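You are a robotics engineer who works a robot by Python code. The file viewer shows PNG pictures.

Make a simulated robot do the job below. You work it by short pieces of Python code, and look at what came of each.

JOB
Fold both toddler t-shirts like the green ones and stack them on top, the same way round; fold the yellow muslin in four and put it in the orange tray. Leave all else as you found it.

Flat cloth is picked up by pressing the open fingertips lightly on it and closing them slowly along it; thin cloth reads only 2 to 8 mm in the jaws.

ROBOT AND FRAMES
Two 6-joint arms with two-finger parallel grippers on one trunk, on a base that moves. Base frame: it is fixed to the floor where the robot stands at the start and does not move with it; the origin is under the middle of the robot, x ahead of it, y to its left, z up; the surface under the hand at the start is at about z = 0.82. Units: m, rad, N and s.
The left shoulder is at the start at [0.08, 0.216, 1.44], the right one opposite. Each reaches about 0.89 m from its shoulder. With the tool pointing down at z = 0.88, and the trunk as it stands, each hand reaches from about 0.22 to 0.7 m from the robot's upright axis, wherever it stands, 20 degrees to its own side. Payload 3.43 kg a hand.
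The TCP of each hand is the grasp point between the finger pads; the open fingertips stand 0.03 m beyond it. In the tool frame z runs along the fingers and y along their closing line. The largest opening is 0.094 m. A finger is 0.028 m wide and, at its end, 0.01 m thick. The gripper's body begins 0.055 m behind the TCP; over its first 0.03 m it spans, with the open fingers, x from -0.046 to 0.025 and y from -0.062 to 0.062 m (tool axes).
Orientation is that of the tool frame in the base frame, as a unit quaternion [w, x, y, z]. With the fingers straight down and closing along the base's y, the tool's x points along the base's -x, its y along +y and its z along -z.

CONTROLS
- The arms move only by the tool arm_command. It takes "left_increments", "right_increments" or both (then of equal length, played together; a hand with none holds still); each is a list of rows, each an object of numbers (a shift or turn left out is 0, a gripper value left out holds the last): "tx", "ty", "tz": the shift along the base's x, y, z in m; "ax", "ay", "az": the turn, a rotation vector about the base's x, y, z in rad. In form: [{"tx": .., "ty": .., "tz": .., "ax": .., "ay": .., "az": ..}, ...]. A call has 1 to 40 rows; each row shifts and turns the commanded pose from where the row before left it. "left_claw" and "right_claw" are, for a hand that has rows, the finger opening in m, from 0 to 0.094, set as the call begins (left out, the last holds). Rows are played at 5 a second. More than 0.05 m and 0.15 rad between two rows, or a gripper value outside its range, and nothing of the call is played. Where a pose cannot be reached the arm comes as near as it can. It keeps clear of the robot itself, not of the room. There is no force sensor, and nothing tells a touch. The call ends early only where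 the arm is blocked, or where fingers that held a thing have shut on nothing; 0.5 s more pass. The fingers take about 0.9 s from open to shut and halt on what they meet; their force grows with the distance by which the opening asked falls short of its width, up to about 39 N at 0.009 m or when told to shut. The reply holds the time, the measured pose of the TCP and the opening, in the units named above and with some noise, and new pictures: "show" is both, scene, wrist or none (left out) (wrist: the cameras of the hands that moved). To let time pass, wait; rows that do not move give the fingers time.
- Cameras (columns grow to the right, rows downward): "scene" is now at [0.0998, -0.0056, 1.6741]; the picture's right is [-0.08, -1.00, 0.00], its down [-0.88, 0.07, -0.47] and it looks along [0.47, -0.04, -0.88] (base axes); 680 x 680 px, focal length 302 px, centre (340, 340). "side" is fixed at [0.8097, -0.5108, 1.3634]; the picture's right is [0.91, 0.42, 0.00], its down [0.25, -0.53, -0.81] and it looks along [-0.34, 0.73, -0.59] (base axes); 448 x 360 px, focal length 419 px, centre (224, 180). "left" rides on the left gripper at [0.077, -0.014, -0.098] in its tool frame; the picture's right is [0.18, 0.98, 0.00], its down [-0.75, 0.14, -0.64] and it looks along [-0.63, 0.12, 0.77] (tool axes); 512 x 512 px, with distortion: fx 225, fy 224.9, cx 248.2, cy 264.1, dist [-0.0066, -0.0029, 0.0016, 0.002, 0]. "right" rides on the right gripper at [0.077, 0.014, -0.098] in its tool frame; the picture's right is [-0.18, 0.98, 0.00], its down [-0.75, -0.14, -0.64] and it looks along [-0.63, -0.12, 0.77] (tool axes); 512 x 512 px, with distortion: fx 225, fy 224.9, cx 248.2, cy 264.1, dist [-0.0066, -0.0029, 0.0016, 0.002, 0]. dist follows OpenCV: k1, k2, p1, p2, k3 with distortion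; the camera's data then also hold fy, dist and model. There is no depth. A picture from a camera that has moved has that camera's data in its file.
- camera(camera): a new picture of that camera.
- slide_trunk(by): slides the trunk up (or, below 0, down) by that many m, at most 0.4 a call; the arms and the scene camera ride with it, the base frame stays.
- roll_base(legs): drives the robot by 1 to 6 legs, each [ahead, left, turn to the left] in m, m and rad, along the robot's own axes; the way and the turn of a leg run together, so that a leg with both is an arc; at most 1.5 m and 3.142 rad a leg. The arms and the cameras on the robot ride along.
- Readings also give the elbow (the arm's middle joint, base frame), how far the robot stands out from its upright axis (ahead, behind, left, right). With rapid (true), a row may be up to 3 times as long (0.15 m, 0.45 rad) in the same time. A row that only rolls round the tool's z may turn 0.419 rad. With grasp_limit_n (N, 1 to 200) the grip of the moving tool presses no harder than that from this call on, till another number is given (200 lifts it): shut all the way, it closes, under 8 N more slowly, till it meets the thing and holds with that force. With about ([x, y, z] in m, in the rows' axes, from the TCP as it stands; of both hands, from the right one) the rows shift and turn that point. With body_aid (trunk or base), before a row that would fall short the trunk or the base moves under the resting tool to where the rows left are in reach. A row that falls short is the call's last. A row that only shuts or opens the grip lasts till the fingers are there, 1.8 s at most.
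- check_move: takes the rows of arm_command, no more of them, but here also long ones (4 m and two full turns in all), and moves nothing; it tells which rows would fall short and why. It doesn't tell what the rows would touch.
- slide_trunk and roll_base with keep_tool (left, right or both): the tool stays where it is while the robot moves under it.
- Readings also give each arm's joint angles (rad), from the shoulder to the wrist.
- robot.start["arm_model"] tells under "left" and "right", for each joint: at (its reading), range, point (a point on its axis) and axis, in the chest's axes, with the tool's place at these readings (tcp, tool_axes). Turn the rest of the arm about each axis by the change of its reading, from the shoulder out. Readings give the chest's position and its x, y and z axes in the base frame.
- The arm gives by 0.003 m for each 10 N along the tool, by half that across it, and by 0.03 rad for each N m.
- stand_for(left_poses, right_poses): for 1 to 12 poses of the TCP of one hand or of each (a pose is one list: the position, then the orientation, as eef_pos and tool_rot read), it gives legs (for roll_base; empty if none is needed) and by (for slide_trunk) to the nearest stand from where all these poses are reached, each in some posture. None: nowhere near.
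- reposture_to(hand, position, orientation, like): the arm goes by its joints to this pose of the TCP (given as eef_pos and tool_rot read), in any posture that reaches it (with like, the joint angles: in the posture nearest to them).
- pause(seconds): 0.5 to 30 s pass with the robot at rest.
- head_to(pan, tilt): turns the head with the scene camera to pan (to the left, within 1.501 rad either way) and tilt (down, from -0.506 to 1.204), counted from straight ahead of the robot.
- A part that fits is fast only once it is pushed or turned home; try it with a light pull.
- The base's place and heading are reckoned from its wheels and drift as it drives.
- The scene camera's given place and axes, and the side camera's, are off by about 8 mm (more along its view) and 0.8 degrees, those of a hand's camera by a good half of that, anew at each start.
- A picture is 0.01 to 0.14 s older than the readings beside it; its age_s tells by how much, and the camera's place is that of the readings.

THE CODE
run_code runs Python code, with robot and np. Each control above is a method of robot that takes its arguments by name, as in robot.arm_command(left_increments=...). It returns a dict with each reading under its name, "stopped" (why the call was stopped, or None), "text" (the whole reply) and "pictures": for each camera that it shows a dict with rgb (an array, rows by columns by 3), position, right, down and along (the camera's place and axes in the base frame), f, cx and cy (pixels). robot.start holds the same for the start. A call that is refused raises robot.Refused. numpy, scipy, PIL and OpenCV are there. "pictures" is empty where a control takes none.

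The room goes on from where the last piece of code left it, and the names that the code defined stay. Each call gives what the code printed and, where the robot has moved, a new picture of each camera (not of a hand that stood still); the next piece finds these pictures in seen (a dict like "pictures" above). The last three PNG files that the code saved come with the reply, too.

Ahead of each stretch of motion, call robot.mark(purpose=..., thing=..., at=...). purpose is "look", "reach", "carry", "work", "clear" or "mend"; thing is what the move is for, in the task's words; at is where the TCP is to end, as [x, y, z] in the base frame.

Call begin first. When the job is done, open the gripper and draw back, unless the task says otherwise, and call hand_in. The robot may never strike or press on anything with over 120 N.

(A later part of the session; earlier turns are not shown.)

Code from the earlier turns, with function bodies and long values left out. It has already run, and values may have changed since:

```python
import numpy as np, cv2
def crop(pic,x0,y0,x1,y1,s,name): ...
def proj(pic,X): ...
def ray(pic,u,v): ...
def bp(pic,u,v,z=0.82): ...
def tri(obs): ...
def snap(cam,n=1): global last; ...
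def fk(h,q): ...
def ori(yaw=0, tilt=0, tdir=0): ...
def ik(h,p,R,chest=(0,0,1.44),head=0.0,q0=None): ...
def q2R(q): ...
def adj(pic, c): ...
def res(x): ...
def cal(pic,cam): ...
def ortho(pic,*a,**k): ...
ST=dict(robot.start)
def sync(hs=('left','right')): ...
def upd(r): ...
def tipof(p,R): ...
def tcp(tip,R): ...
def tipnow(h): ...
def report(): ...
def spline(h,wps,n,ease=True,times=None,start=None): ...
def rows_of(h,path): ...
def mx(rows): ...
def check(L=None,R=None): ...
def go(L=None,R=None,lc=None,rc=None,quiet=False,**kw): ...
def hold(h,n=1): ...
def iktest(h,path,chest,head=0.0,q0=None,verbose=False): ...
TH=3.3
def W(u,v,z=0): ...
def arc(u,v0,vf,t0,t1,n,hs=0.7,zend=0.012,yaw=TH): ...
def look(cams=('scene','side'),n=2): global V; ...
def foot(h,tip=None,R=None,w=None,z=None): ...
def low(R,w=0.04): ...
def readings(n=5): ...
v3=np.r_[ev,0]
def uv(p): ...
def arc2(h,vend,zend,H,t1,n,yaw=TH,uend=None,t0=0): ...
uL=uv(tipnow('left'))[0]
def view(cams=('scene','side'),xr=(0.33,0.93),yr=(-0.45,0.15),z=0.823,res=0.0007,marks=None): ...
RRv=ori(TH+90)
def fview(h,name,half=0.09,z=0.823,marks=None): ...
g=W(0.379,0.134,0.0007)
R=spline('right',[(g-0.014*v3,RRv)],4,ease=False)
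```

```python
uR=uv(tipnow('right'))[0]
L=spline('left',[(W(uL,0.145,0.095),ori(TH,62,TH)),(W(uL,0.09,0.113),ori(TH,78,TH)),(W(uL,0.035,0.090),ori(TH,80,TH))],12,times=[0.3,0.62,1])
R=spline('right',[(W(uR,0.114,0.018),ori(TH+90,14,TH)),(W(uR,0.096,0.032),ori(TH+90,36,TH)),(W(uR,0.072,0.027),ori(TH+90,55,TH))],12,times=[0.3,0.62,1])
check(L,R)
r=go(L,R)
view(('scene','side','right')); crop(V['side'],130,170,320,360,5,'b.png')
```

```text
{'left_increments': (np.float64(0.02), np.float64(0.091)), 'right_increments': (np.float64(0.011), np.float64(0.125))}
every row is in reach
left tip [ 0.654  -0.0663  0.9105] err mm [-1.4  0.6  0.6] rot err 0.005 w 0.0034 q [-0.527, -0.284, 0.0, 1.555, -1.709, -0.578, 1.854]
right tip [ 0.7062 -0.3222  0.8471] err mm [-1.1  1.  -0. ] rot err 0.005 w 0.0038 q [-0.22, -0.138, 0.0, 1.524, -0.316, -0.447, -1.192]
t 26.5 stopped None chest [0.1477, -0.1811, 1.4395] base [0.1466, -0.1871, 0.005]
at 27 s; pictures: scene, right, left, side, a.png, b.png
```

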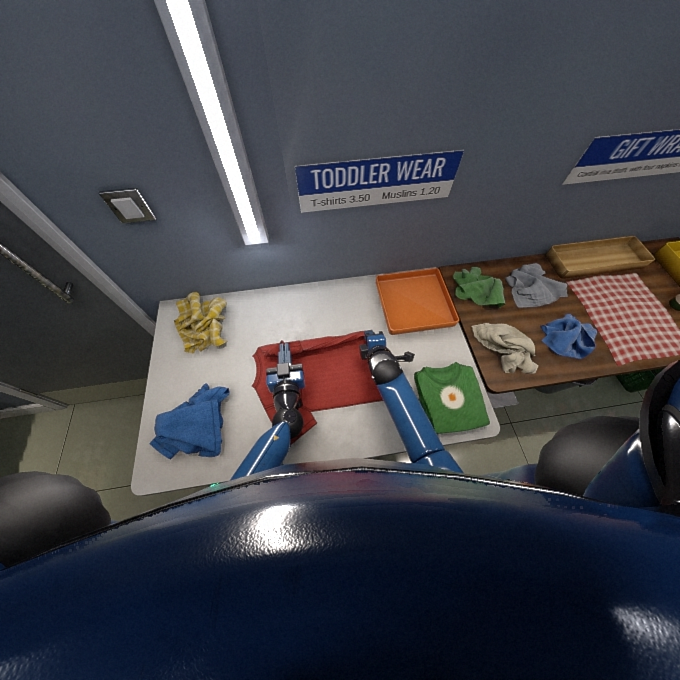

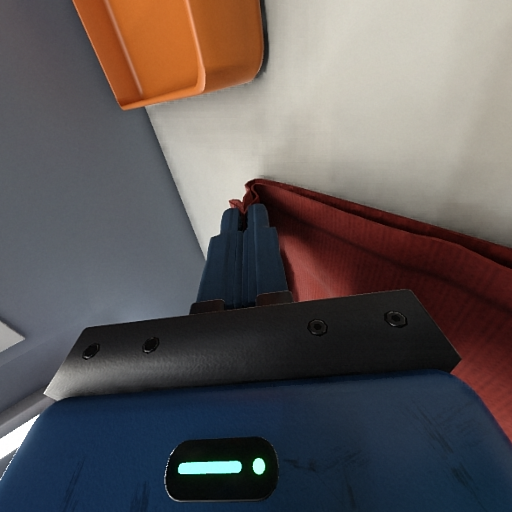

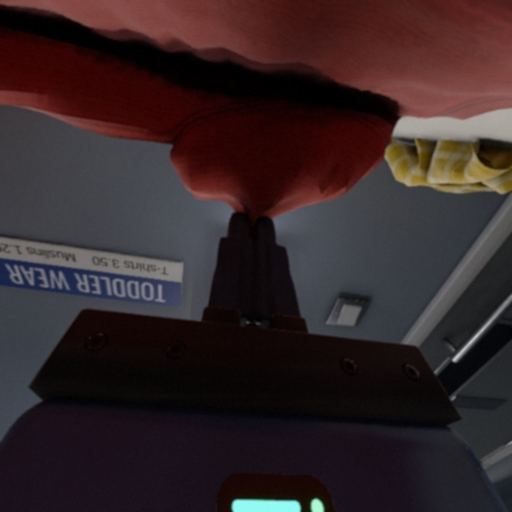

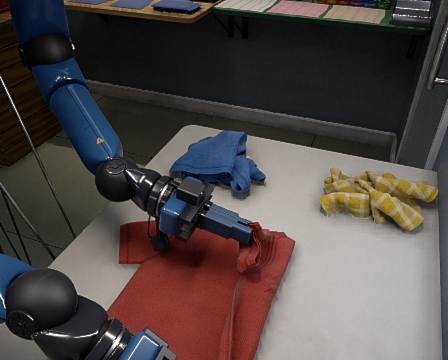

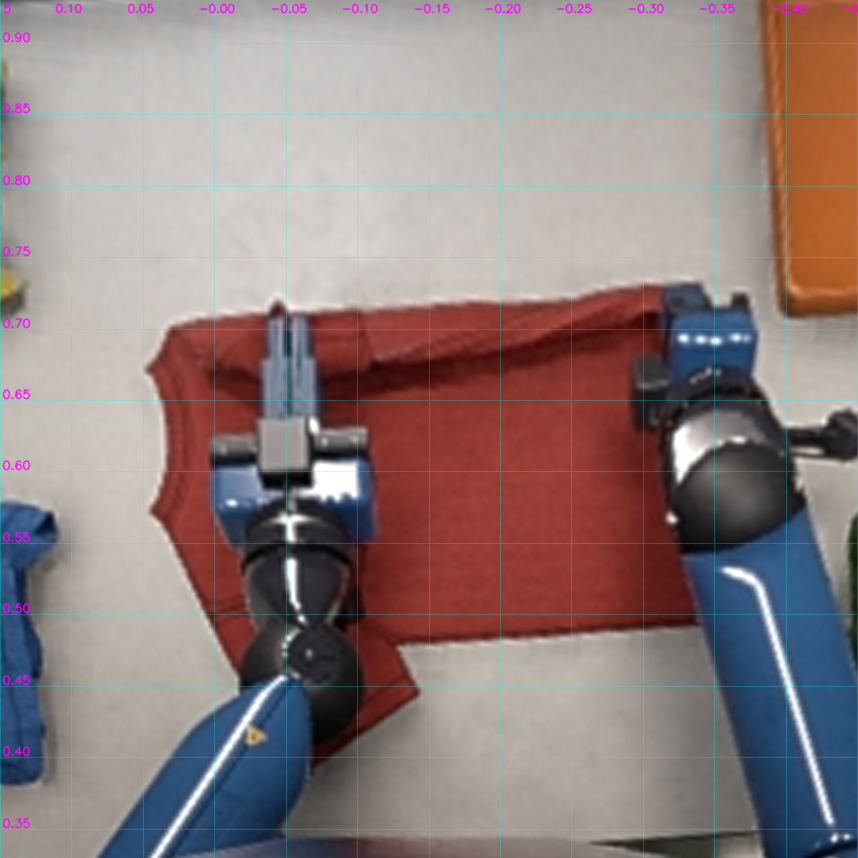

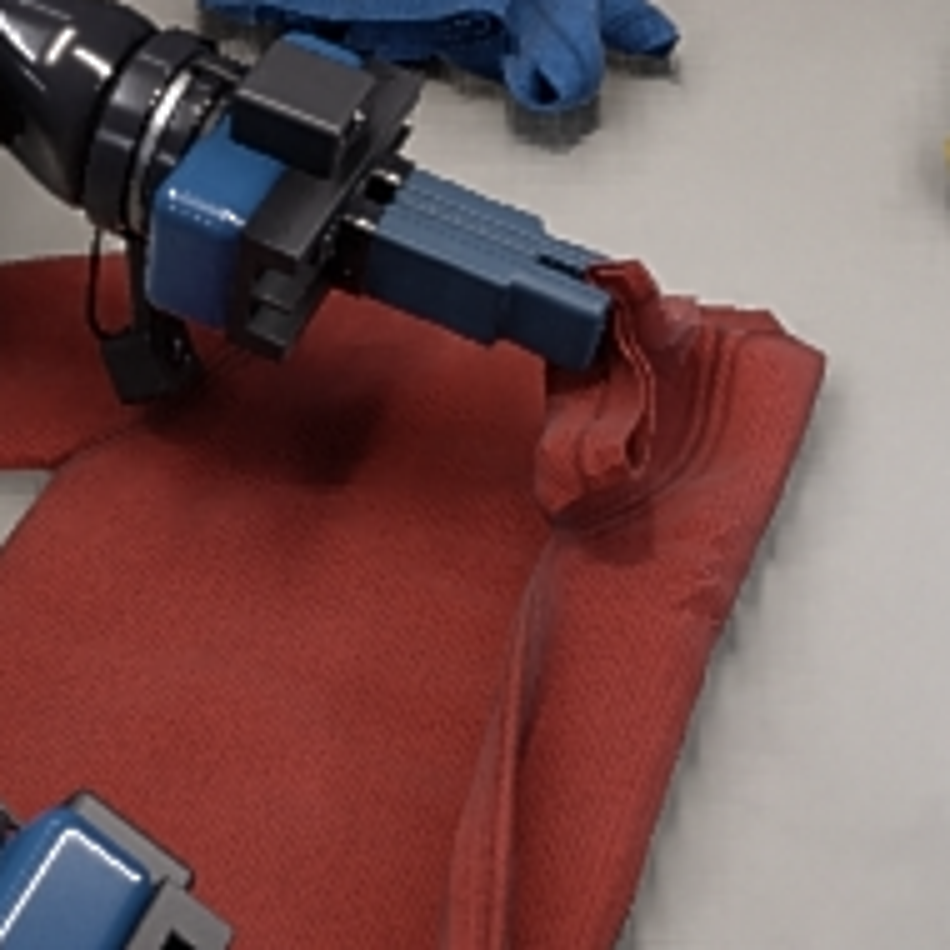

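```python
L=spline('left',[(W(uL,0.008,0.070),ori(TH,73,TH)),(W(uL,-0.006,0.052),ori(TH,64,TH))],4,ease=False)
R=spline('right',[(W(uR,0.061,0.021),ori(TH+90,58,TH))],4,ease=False)
r=go(L,R,quiet=True)
robot.mark(purpose='clear',thing='red toddler t-shirt, far side fold',at=W(0.12,-0.08,0.08).tolist())
L=spline('left',[(W(uL,-0.012,0.052),ori(TH,64,TH)),(W(uL,-0.06,0.065),ori(TH,55,TH))],6,times=[0.5,1],ease=False)
R=spline('right',[(W(uR,0.058,0.025),ori(TH+90,58,TH)),(W(uR,0.01,0.036),ori(TH+90,52,TH))],6,times=[0.5,1],ease=False)
r=go(L,R,lc=0.034,rc=0.022)
view(('scene','side','right')); crop(V['side'],130,170,320,360,5,'b.png')
```

```text
left tip [ 0.5592 -0.0716  0.885 ] err mm [-1.4  0.8 -0. ] rot err 0.003 w 0.0334 q [-0.7, -0.463, 0.0, 1.901, -0.855, -0.836, 1.152]
right tip [ 0.6446 -0.3263  0.8561] err mm [-0.7  0.5  0.1] rot err 0.001 w 0.022 q [-0.251, -0.297, 0.0, 1.726, -0.297, -0.553, -1.196]
t 31.4 stopped None chest [0.1486, -0.1811, 1.4395] base [0.1466, -0.1871, 0.005]
at 31 s; pictures: scene, right, left, side, a.png, b.png
```

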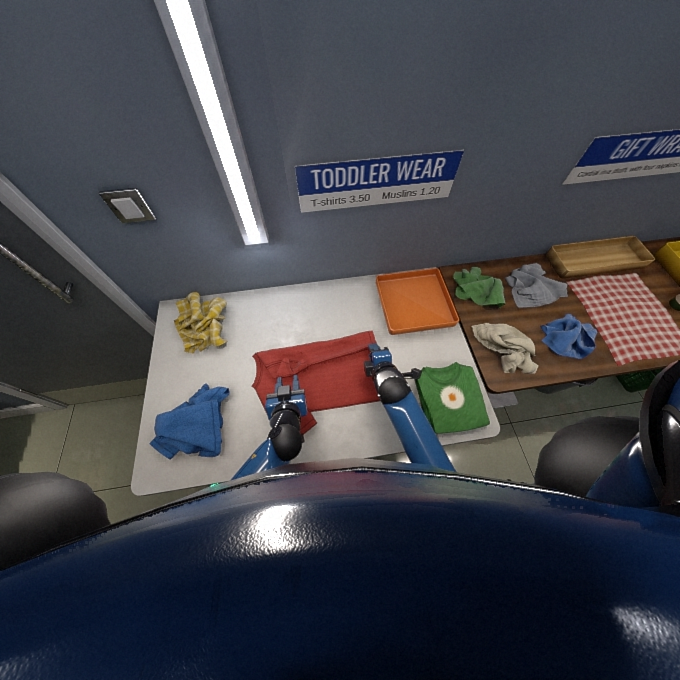

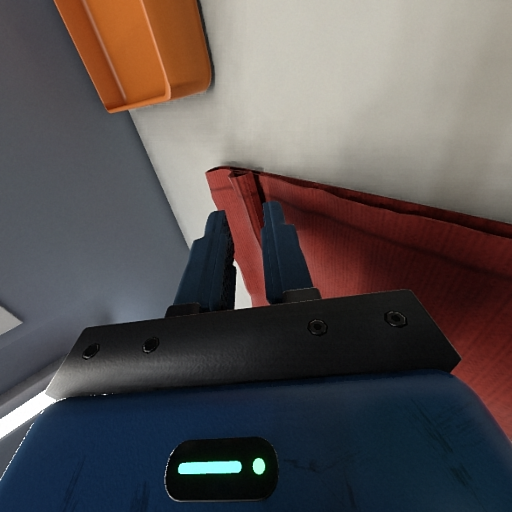

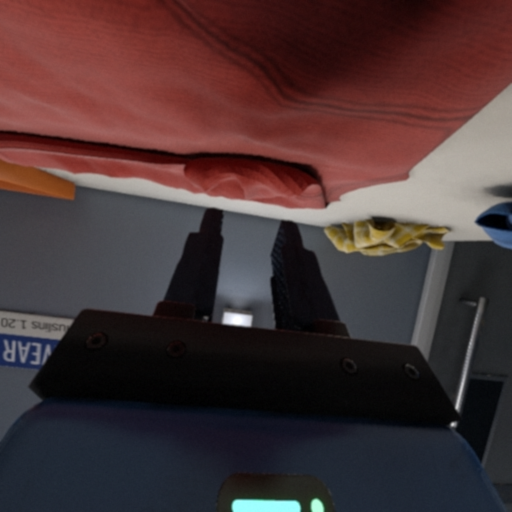

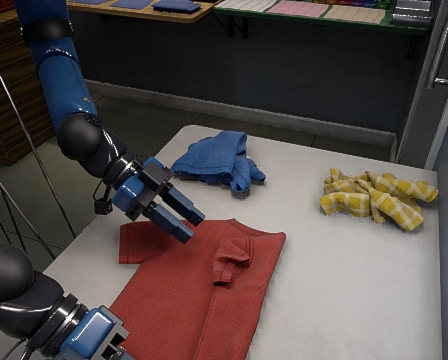

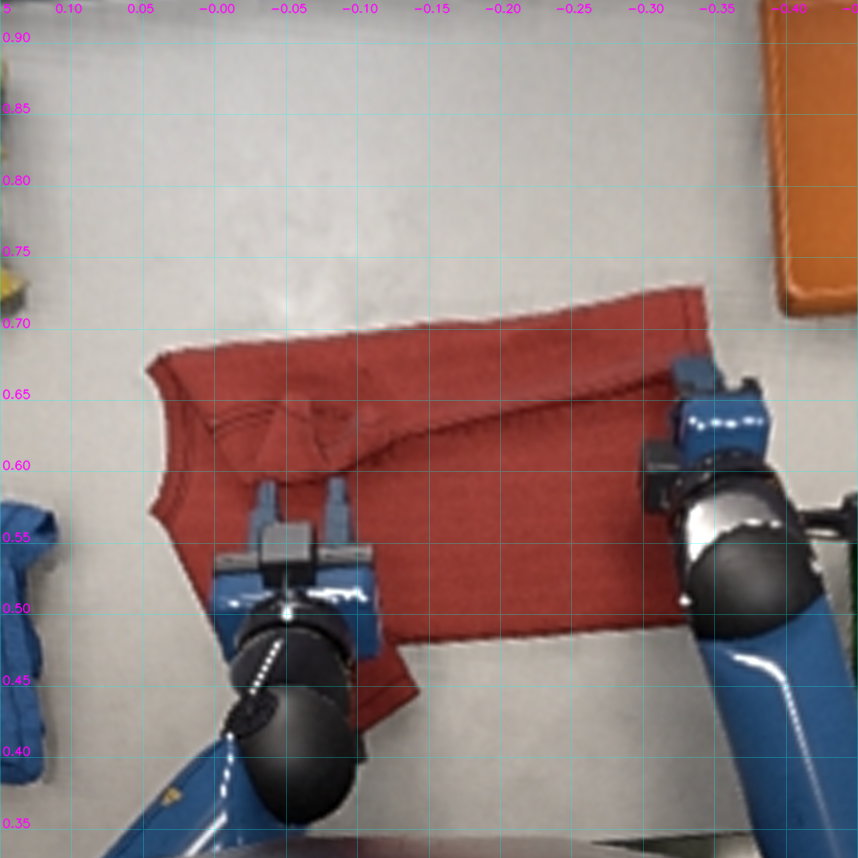

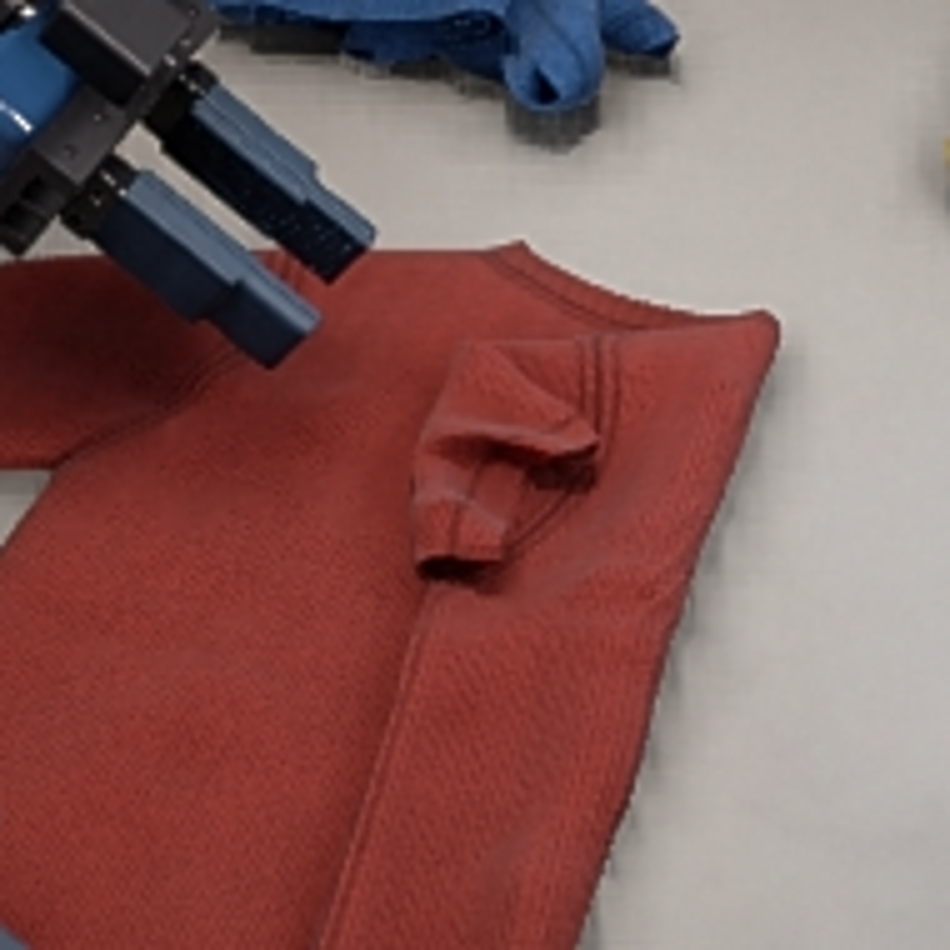

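```python
robot.mark(purpose='mend',thing='red toddler t-shirt, far sleeve',at=[0.632,-0.055,0.895])
RLv=ori(TH-90)
L=spline('left',[([0.595,-0.063,0.885],ori(TH-45,27,TH)),([0.630,-0.055,0.865],RLv)],16,times=[0.5,1])
R=spline('right',[(W(0.38,-0.055,0.05),ori(TH+90,25,TH)),(W(0.38,-0.120,0.02),RRv)],16,times=[0.5,1])
check(L,R)
r=go(L,R,lc=0.04,rc=0.034)
fview('left','a.png',z=0.835); fview('right','b.png'); look(('side',)); crop(V['side'],170,190,300,320,7,'c.png')
```

```text
{'left_increments': (np.float64(0.008), np.float64(0.144)), 'right_increments': (np.float64(0.008), np.float64(0.074))}
every row is in reach
left tip [ 0.6289 -0.0538  0.8653] err mm [-0.9  1.2  0.3] rot err 0.006 w 0.0395 q [-0.216, 0.154, 0.0, 1.574, 0.002, -1.733, -1.297]
right tip [ 0.5148 -0.3351  0.8407] err mm [-0.8  0.3  0.7] rot err 0.003 w 0.0338 q [-0.213, -0.175, 0.0, 1.861, -0.002, -1.686, -1.415]
t 35.1 stopped None chest [0.1481, -0.1811, 1.4395] base [0.1466, -0.1871, 0.005]
at 35 s; pictures: scene, right, left, side, a.png, b.png, c.png
```

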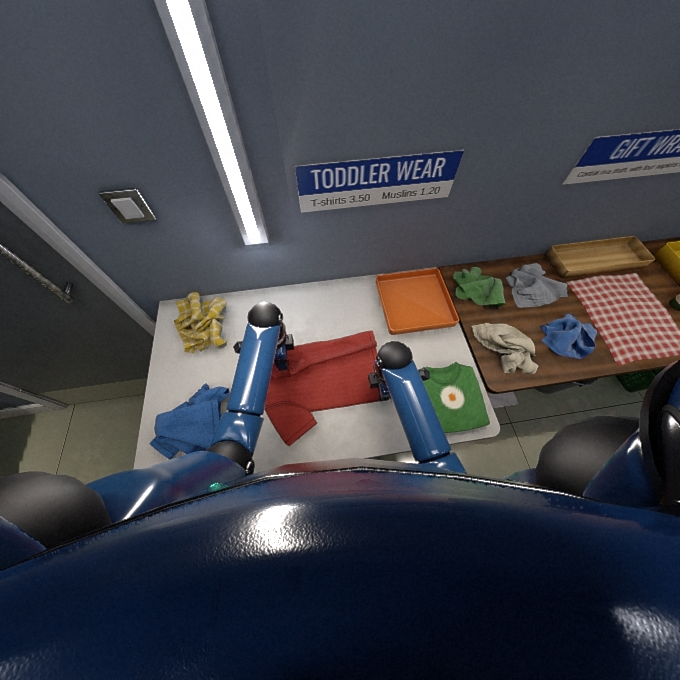

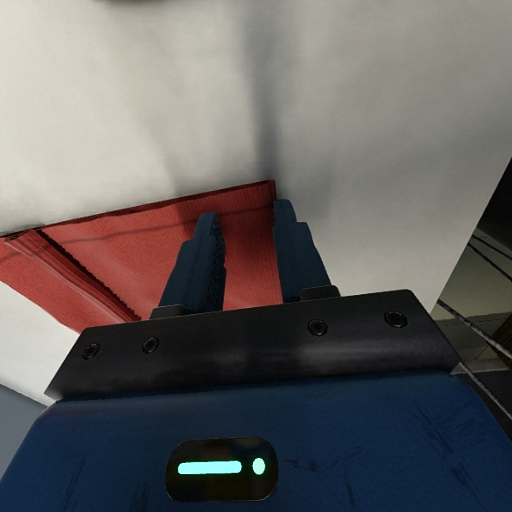

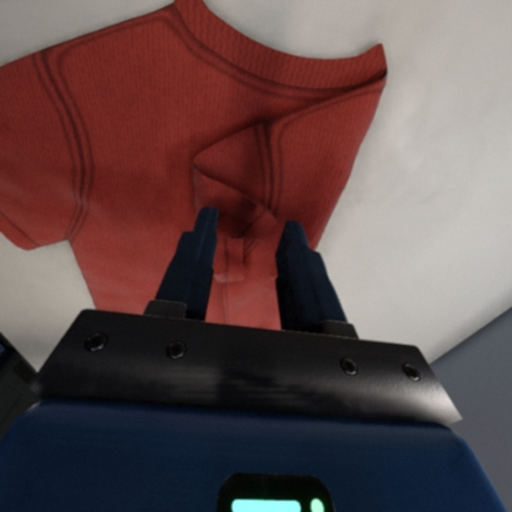

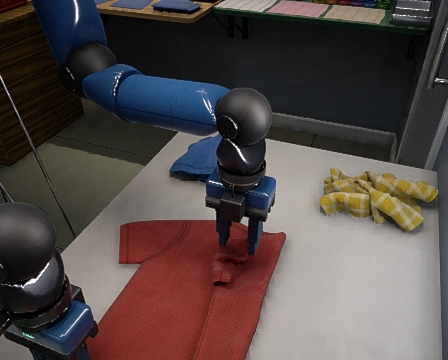

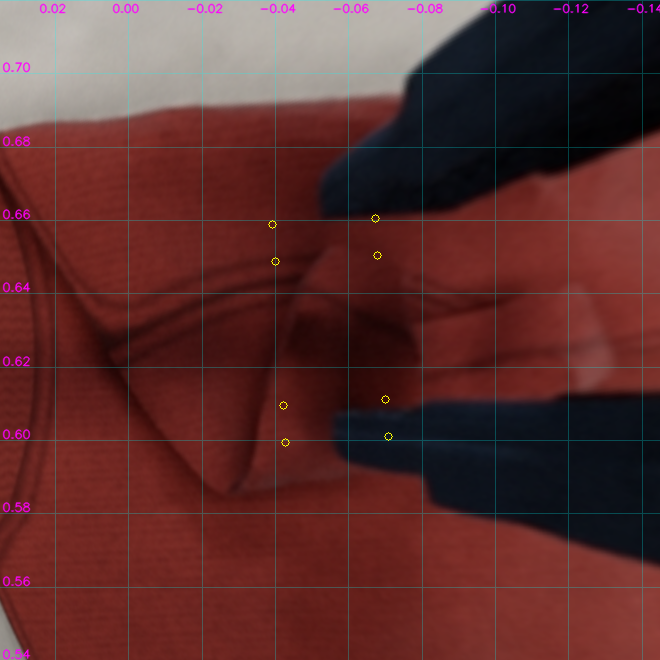

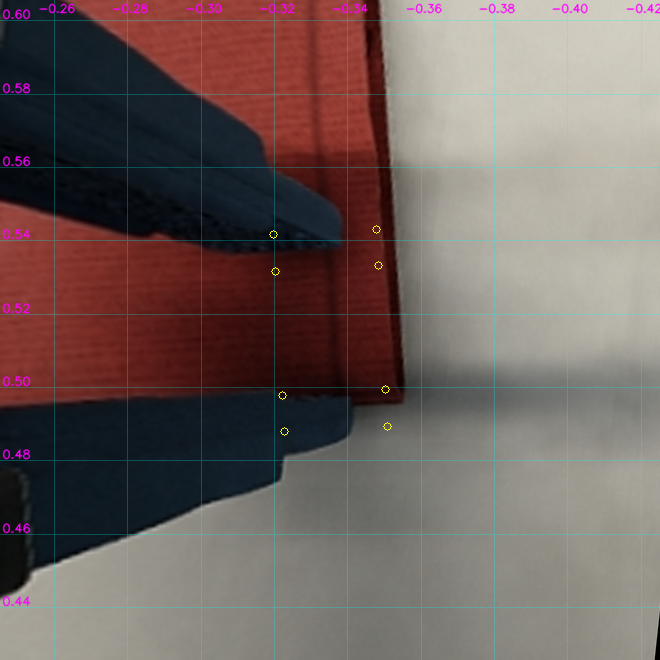

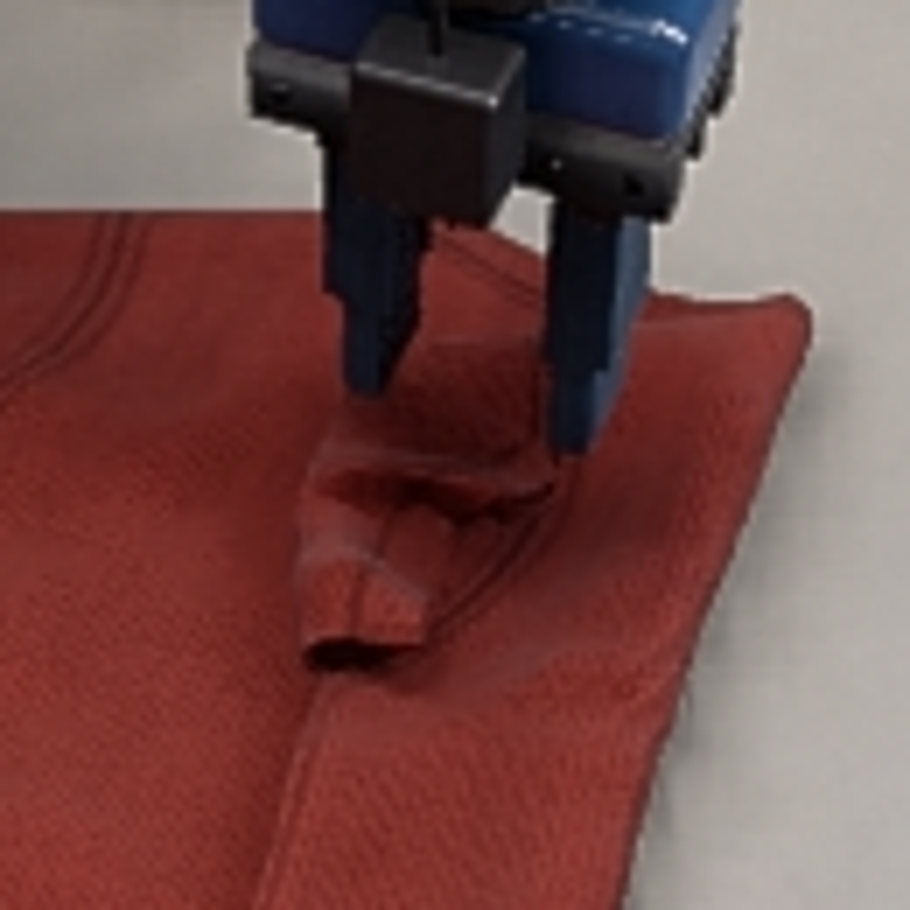

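```python
g=np.array([0.635,-0.056,0.8285])
go(spline('left',[(g,RLv)],3),None,quiet=True)
go(spline('left',[(g-0.012*v3,RLv)],4,ease=False),None,lc=0.0)
look(('side','left')); crop(V['side'],170,190,300,320,7,'c.png'); crop(V['left'],120,100,400,330,4,'a.png')
```

```text
left tip [ 0.6213 -0.0561  0.8289] err mm [-1.5  0.6  0.4] rot err 0.006 w 0.0061 q [-0.225, 0.138, 0.0, 1.482, 0.002, -1.625, -1.285]
right tip [ 0.5147 -0.3351  0.8409] err mm [-0.9  0.3  0.9] rot err 0.003 w 0.0338 q [-0.213, -0.175, 0.0, 1.861, -0.002, -1.686, -1.415]
t 37.2 stopped None chest [0.1478, -0.1811, 1.4395] base [0.1466, -0.1871, 0.005]
at 37 s; pictures: scene, left, side, c.png, a.png
```

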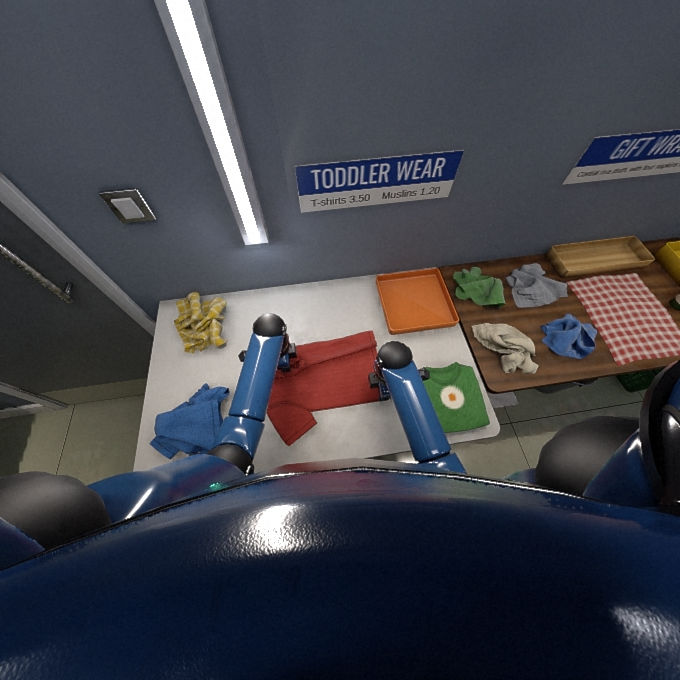

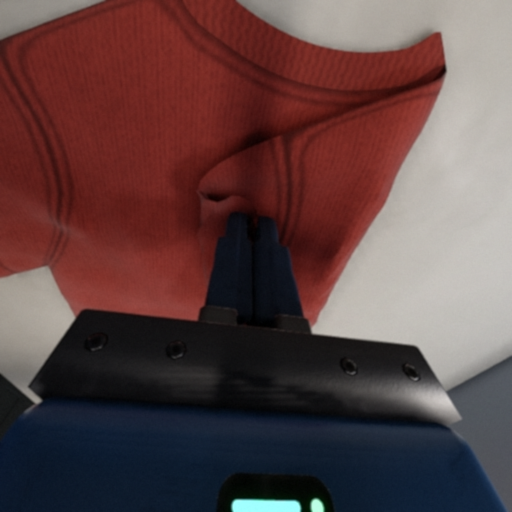

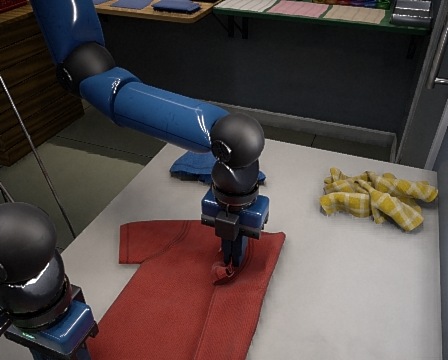

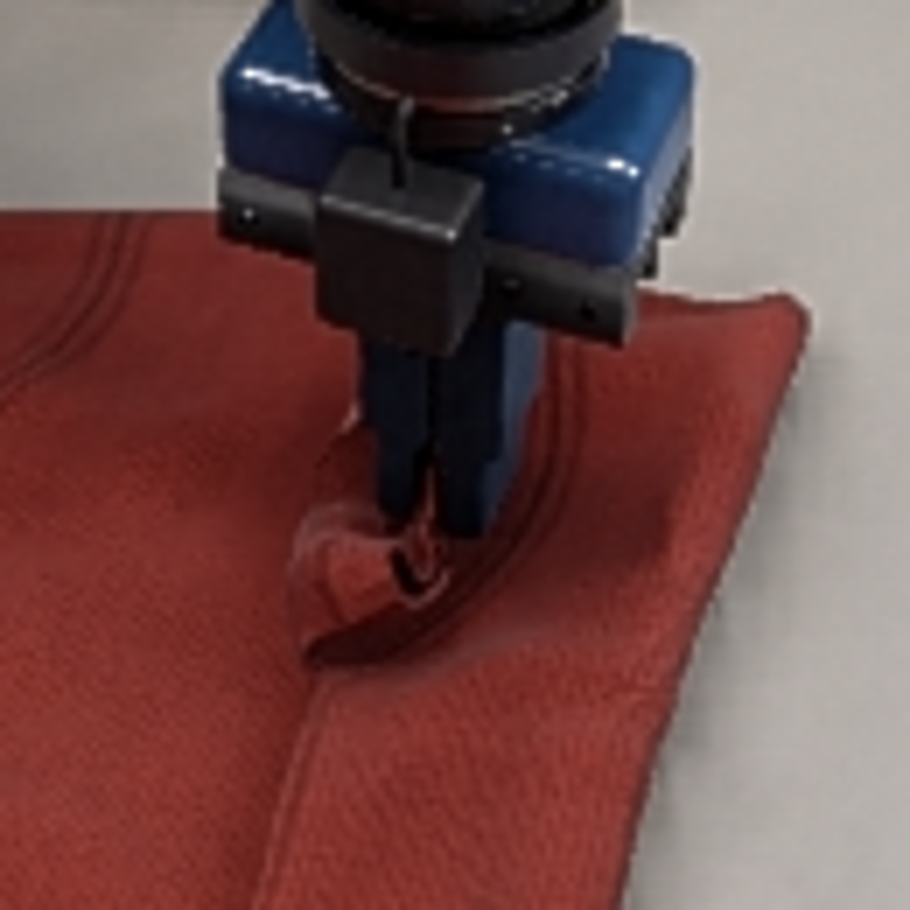

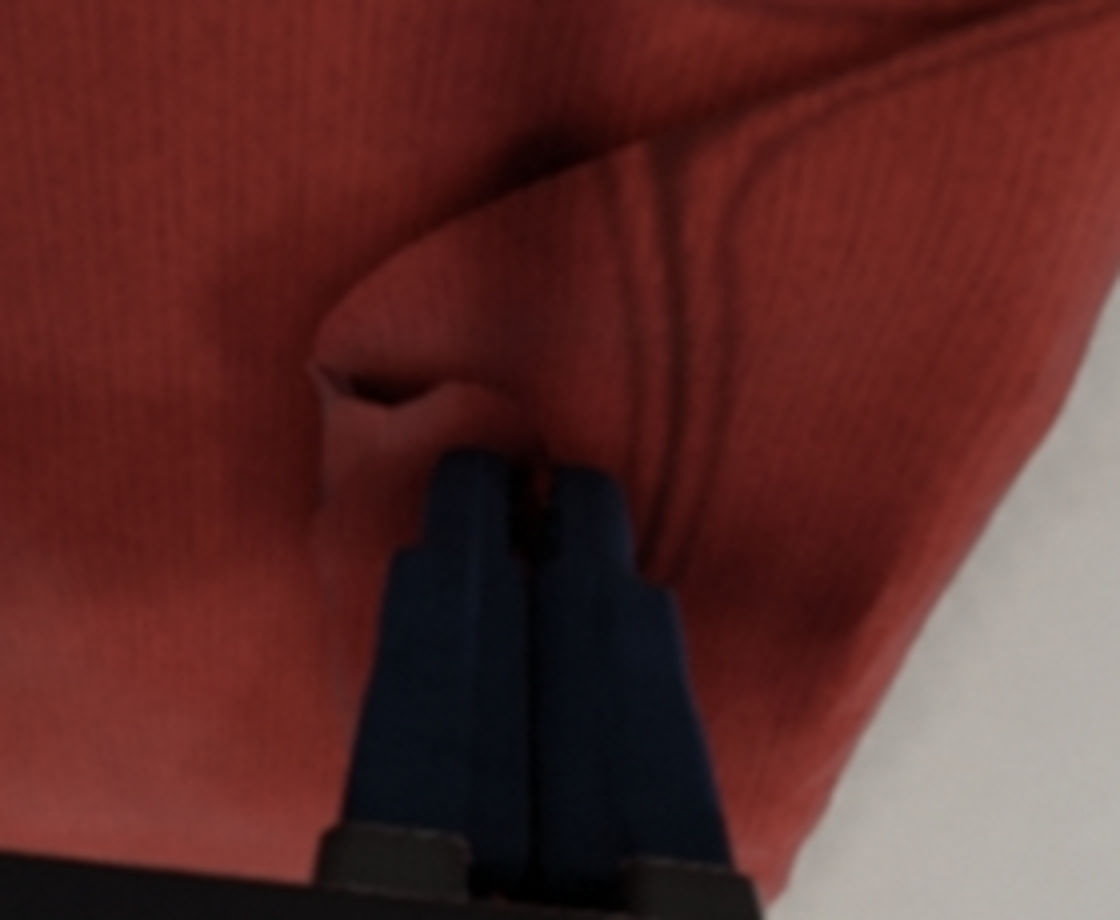

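```python
uL=uv(tipnow('left'))[0]; print(uv(tipnow('left')))
Y=TH-90
L=spline('left',[(W(uL,0.04,0.06),ori(Y,5,TH)),(W(uL,0.10,0.095),ori(Y,12,TH)),(W(uL,0.14,0.085),ori(Y,15,TH))],8)
L2=spline('left',[(W(uL,0.092,0.106),ori(Y,30,TH)),(W(uL,0.04,0.086),ori(Y,48,TH)),(W(uL,0.008,0.045),ori(Y,58,TH))],11,start=L[-1])
check(L+L2)
go(L+L2)
view(('scene','side','left')); crop(V['side'],130,170,320,360,5,'b.png')
```

```text
[0.1080602 0.003305  0.0085   ]
{'left_increments': (np.float64(0.026), np.float64(0.092))}
every row is in reach
left tip [ 0.626  -0.0565  0.8649] err mm [-1.6  0.1  0. ] rot err 0.008 w 0.003 q [-0.469, -0.326, 0.0, 1.716, -0.82, -0.611, -0.552]
right tip [ 0.5146 -0.335   0.841 ] err mm [-1.   0.4  1. ] rot err 0.003 w 0.0338 q [-0.213, -0.175, 0.0, 1.861, -0.002, -1.686, -1.415]
t 41.5 stopped None chest [0.1476, -0.1809, 1.4395] base [0.1466, -0.1871, 0.005]
at 42 s; pictures: scene, left, side, a.png, b.png
```

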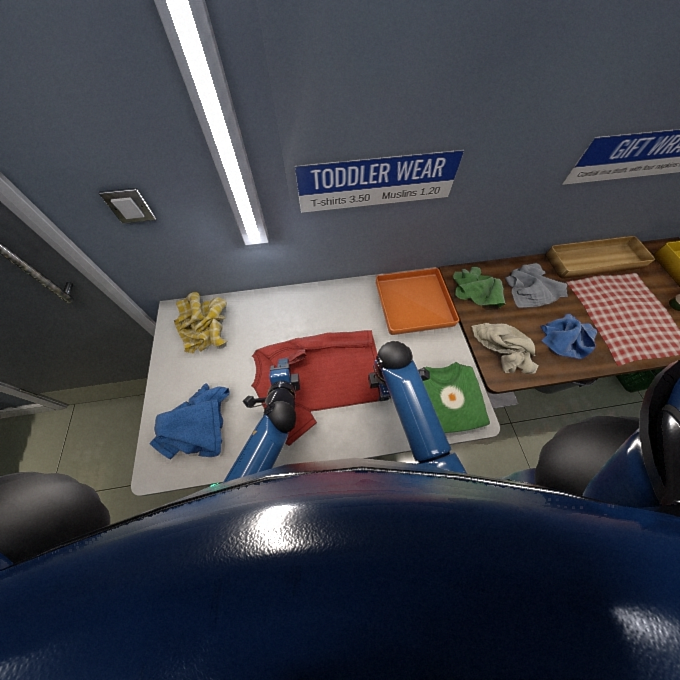

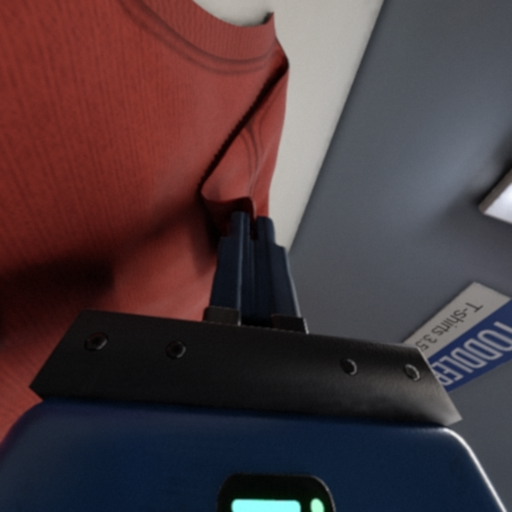

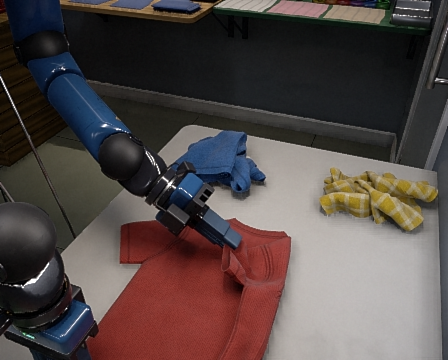

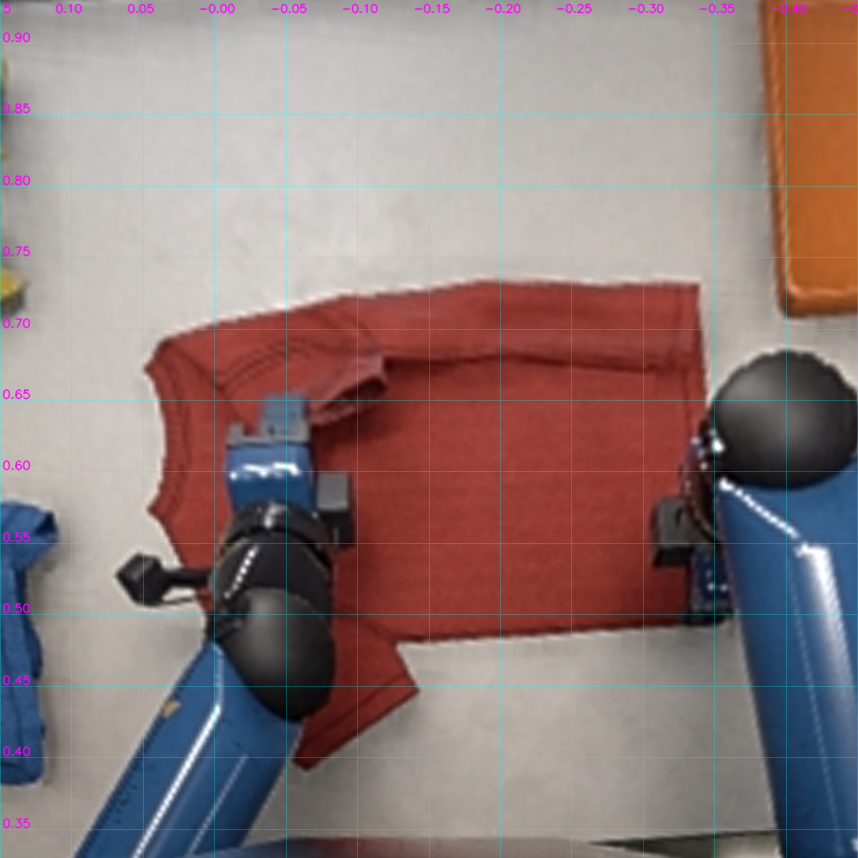

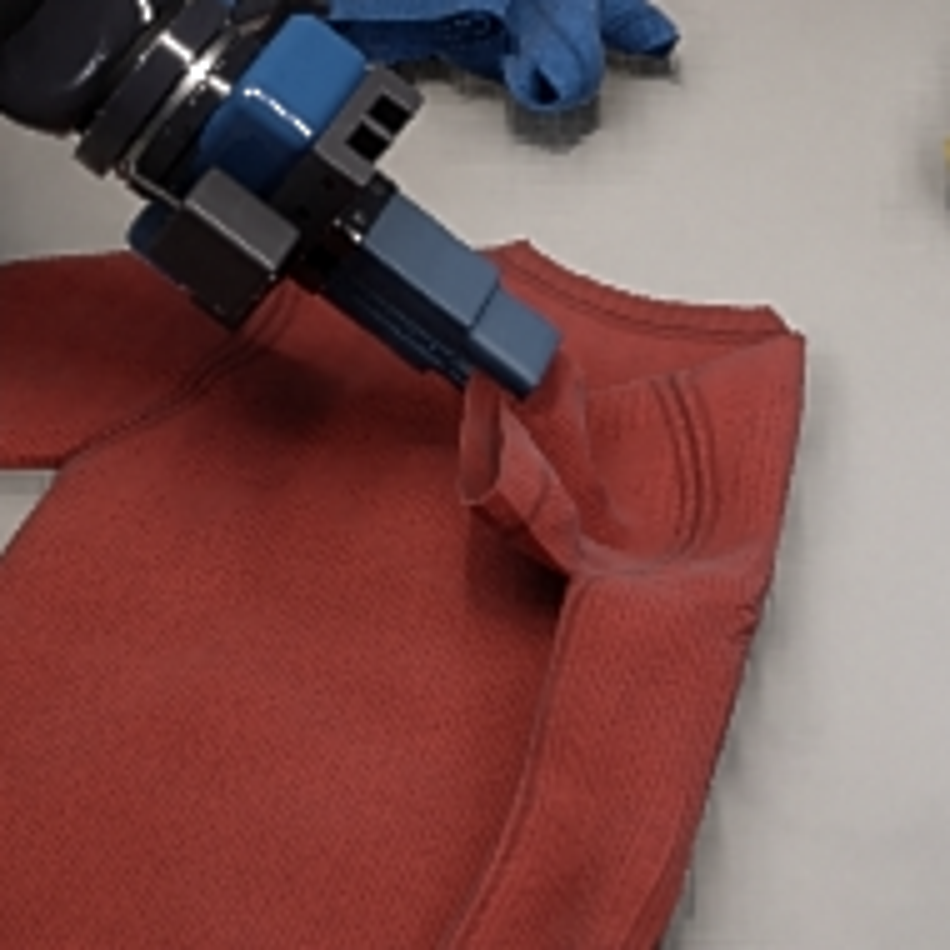

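```python
L=spline('left',[(W(0.097,-0.017,0.022),ori(Y,58,TH))],4)
go(L,quiet=True)
robot.mark(purpose='clear',thing='red toddler t-shirt, far sleeve',at=W(0.10,-0.10,0.06).tolist())
L=spline('left',[(W(0.097,-0.021,0.026),ori(Y,58,TH)),(W(0.10,-0.075,0.04),ori(Y,48,TH))],6,times=[0.5,1],ease=False)
go(L,lc=0.022)
view(('scene','side','left')); crop(V['side'],130,170,320,360,5,'b.png')
```

```text
left tip [ 0.5435 -0.0526  0.8599] err mm [-0.8  0.6 -0.1] rot err 0.004 w 0.022 q [-0.599, -0.487, 0.0, 1.908, -0.663, -0.82, -0.602]
right tip [ 0.515  -0.3351  0.8408] err mm [-0.6  0.3  0.8] rot err 0.003 w 0.0338 q [-0.213, -0.175, 0.0, 1.861, -0.002, -1.686, -1.415]
t 45.2 stopped None chest [0.1482, -0.1812, 1.4395] base [0.1466, -0.1871, 0.005]
at 45 s; pictures: scene, left, side, a.png, b.png
```

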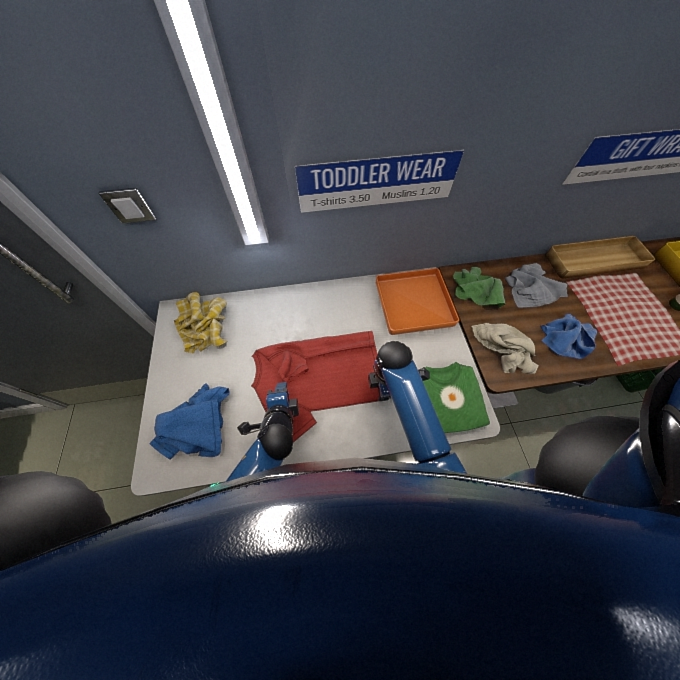

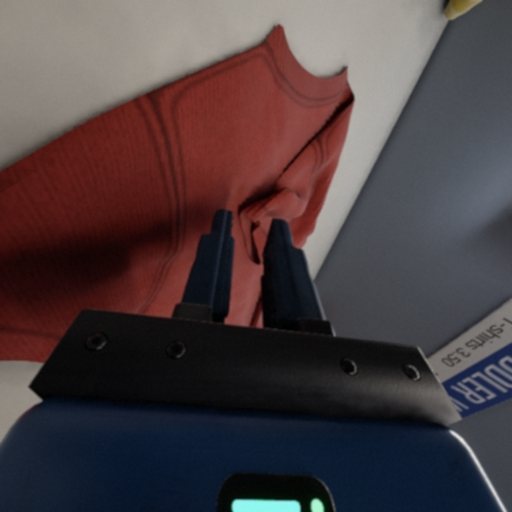

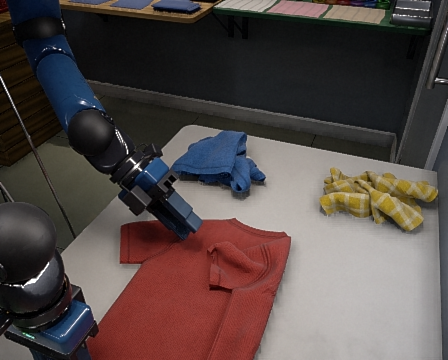

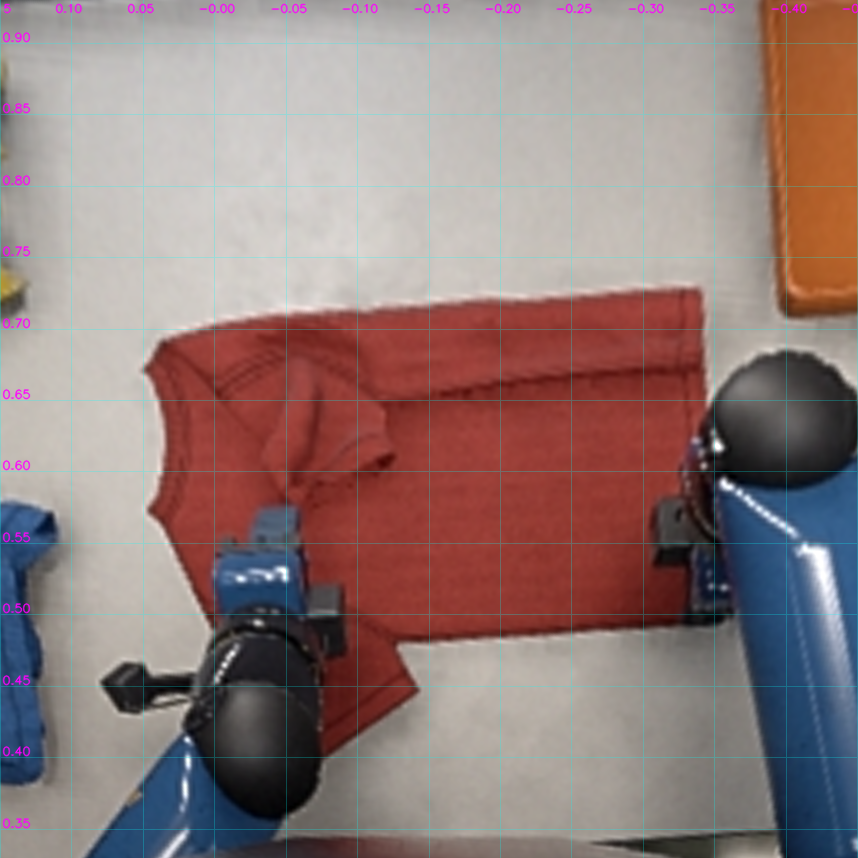

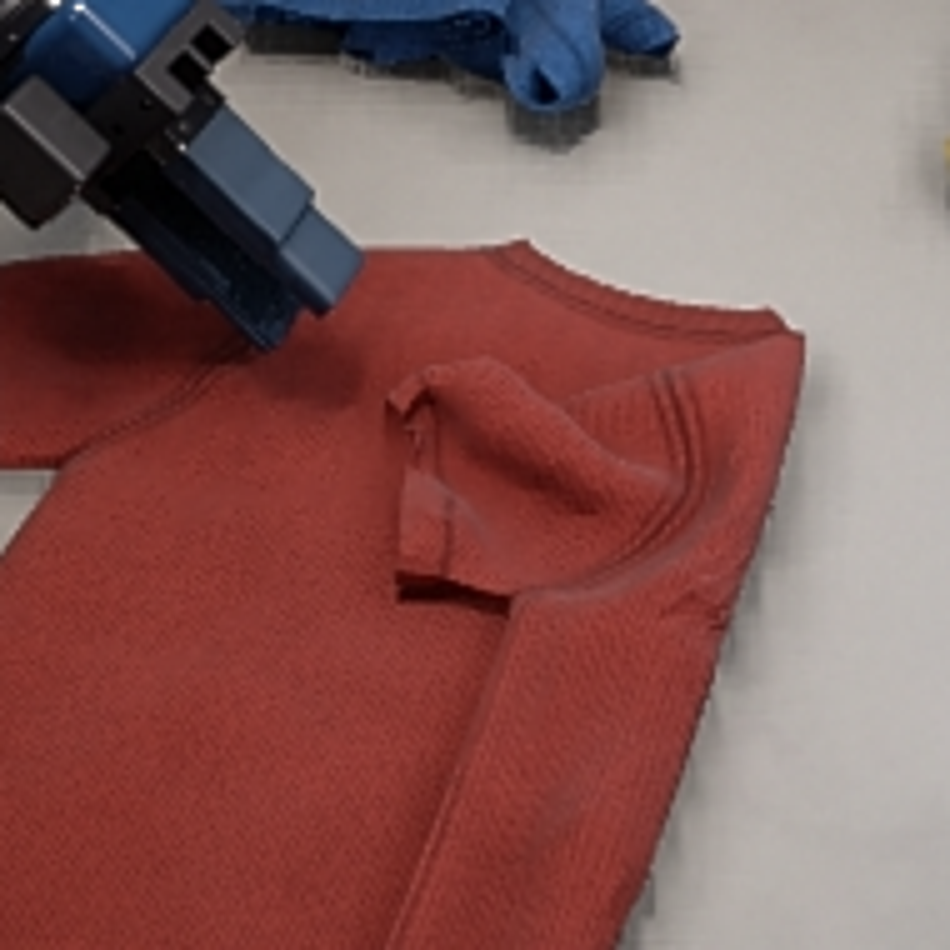

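```python
gL=W(0.117,-0.197); gR=W(0.381,-0.120)
for tl in (-25,-30,-35,-40):
    print(tl,iktest('left',[(W(0.11,0.018,0.03),ori(Y,tl,TH))],ST['chest position']),iktest('left',[(W(0.11,-0.03,0.08),ori(Y,tl,TH))],ST['chest position']),iktest('right',[(W(0.38,-0.055,0.022),ori(TH+90,tl,TH))],ST['chest position']))
print(iktest('left',[(gL,RLv),(W(0.117,-0.16,0.06),RLv),(W(0.117,-0.08,0.1),ori(Y,-10,TH))],ST['chest position'],verbose=True))
robot.mark(purpose='reach',thing='red toddler t-shirt, near sleeve',at=(gL+[0,0,0.03]).tolist())
L=spline('left',[(W(0.108,-0.145,0.045),ori(Y,22,TH)),(gL+[0,0,0.015],RLv)],8)
check(L); go(L,lc=0.034)
fview('left','a.png')
```

```text
-25 (np.float64(0.0), array([1.7 , 1.65, 0.91, 2.76, 0.14, 1.67])) (np.float64(0.0276), array([1.68, 1.45, 1.19, 2.74, 0.  , 1.72])) (np.float64(0.0), array([1.71, 1.45, 1.2 , 2.82, 0.04, 1.54]))
-30 (np.float64(0.0), array([1.71, 1.57, 0.73, 2.75, 0.15, 1.65])) (np.float64(0.0351), array([1.69, 1.53, 1.17, 2.72, 0.  , 1.71])) (np.float64(0.0), array([1.72, 1.51, 1.07, 2.81, 0.02, 1.53]))
-35 (np.float64(0.0), array([1.71, 1.43, 0.42, 2.74, 0.22, 1.63])) (np.float64(0.0378), array([1.69, 1.63, 0.85, 2.7 , 0.  , 1.69])) (np.float64(0.0), array([1.72, 1.59, 0.92, 2.8 , 0.  , 1.53]))
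-40 (np.float64(0.0107), array([1.72, 1.32, 0.18, 2.73, 0.3 , 1.61])) (np.float64(0.0311), array([1.7 , 1.48, 0.54, 2.7 , 0.  , 1.66])) (np.float64(0.0), array([1.72, 1.64, 0.73, 2.8 , 0.02, 1.52]))
[ 0.424 -0.077  0.82 ] 0.0 [-0.52 -0.36  0.    1.94  0.   -1.58 -0.99]
[ 0.461 -0.075  0.88 ] 0.0 [-0.44 -0.27  0.    2.06  0.   -1.79 -1.07]
[ 0.54 -0.07  0.92] 0.0134 [-0.28  0.02  0.    1.87  0.07 -2.01 -1.2 ]
(np.float64(0.0134), array([1.35, 0.79, 0.5 , 2.8 , 0.  , 1.8 ]))
{'left_increments': (np.float64(0.016), np.float64(0.13))}
every row is in reach
left tip [ 0.4222 -0.0762  0.8351] err mm [-1.4  1.   0.1] rot err 0.003 w 0.0342 q [-0.517, -0.368, 0.0, 1.998, 0.002, -1.628, -0.997]
right tip [ 0.5147 -0.335   0.8407] err mm [-0.9  0.4  0.7] rot err 0.003 w 0.0338 q [-0.213, -0.175, 0.0, 1.861, -0.002, -1.686, -1.414]
t 47.3 stopped None chest [0.148, -0.1811, 1.4395] base [0.1466, -0.1871, 0.005]
at 47 s; pictures: scene, left, side, a.png
```

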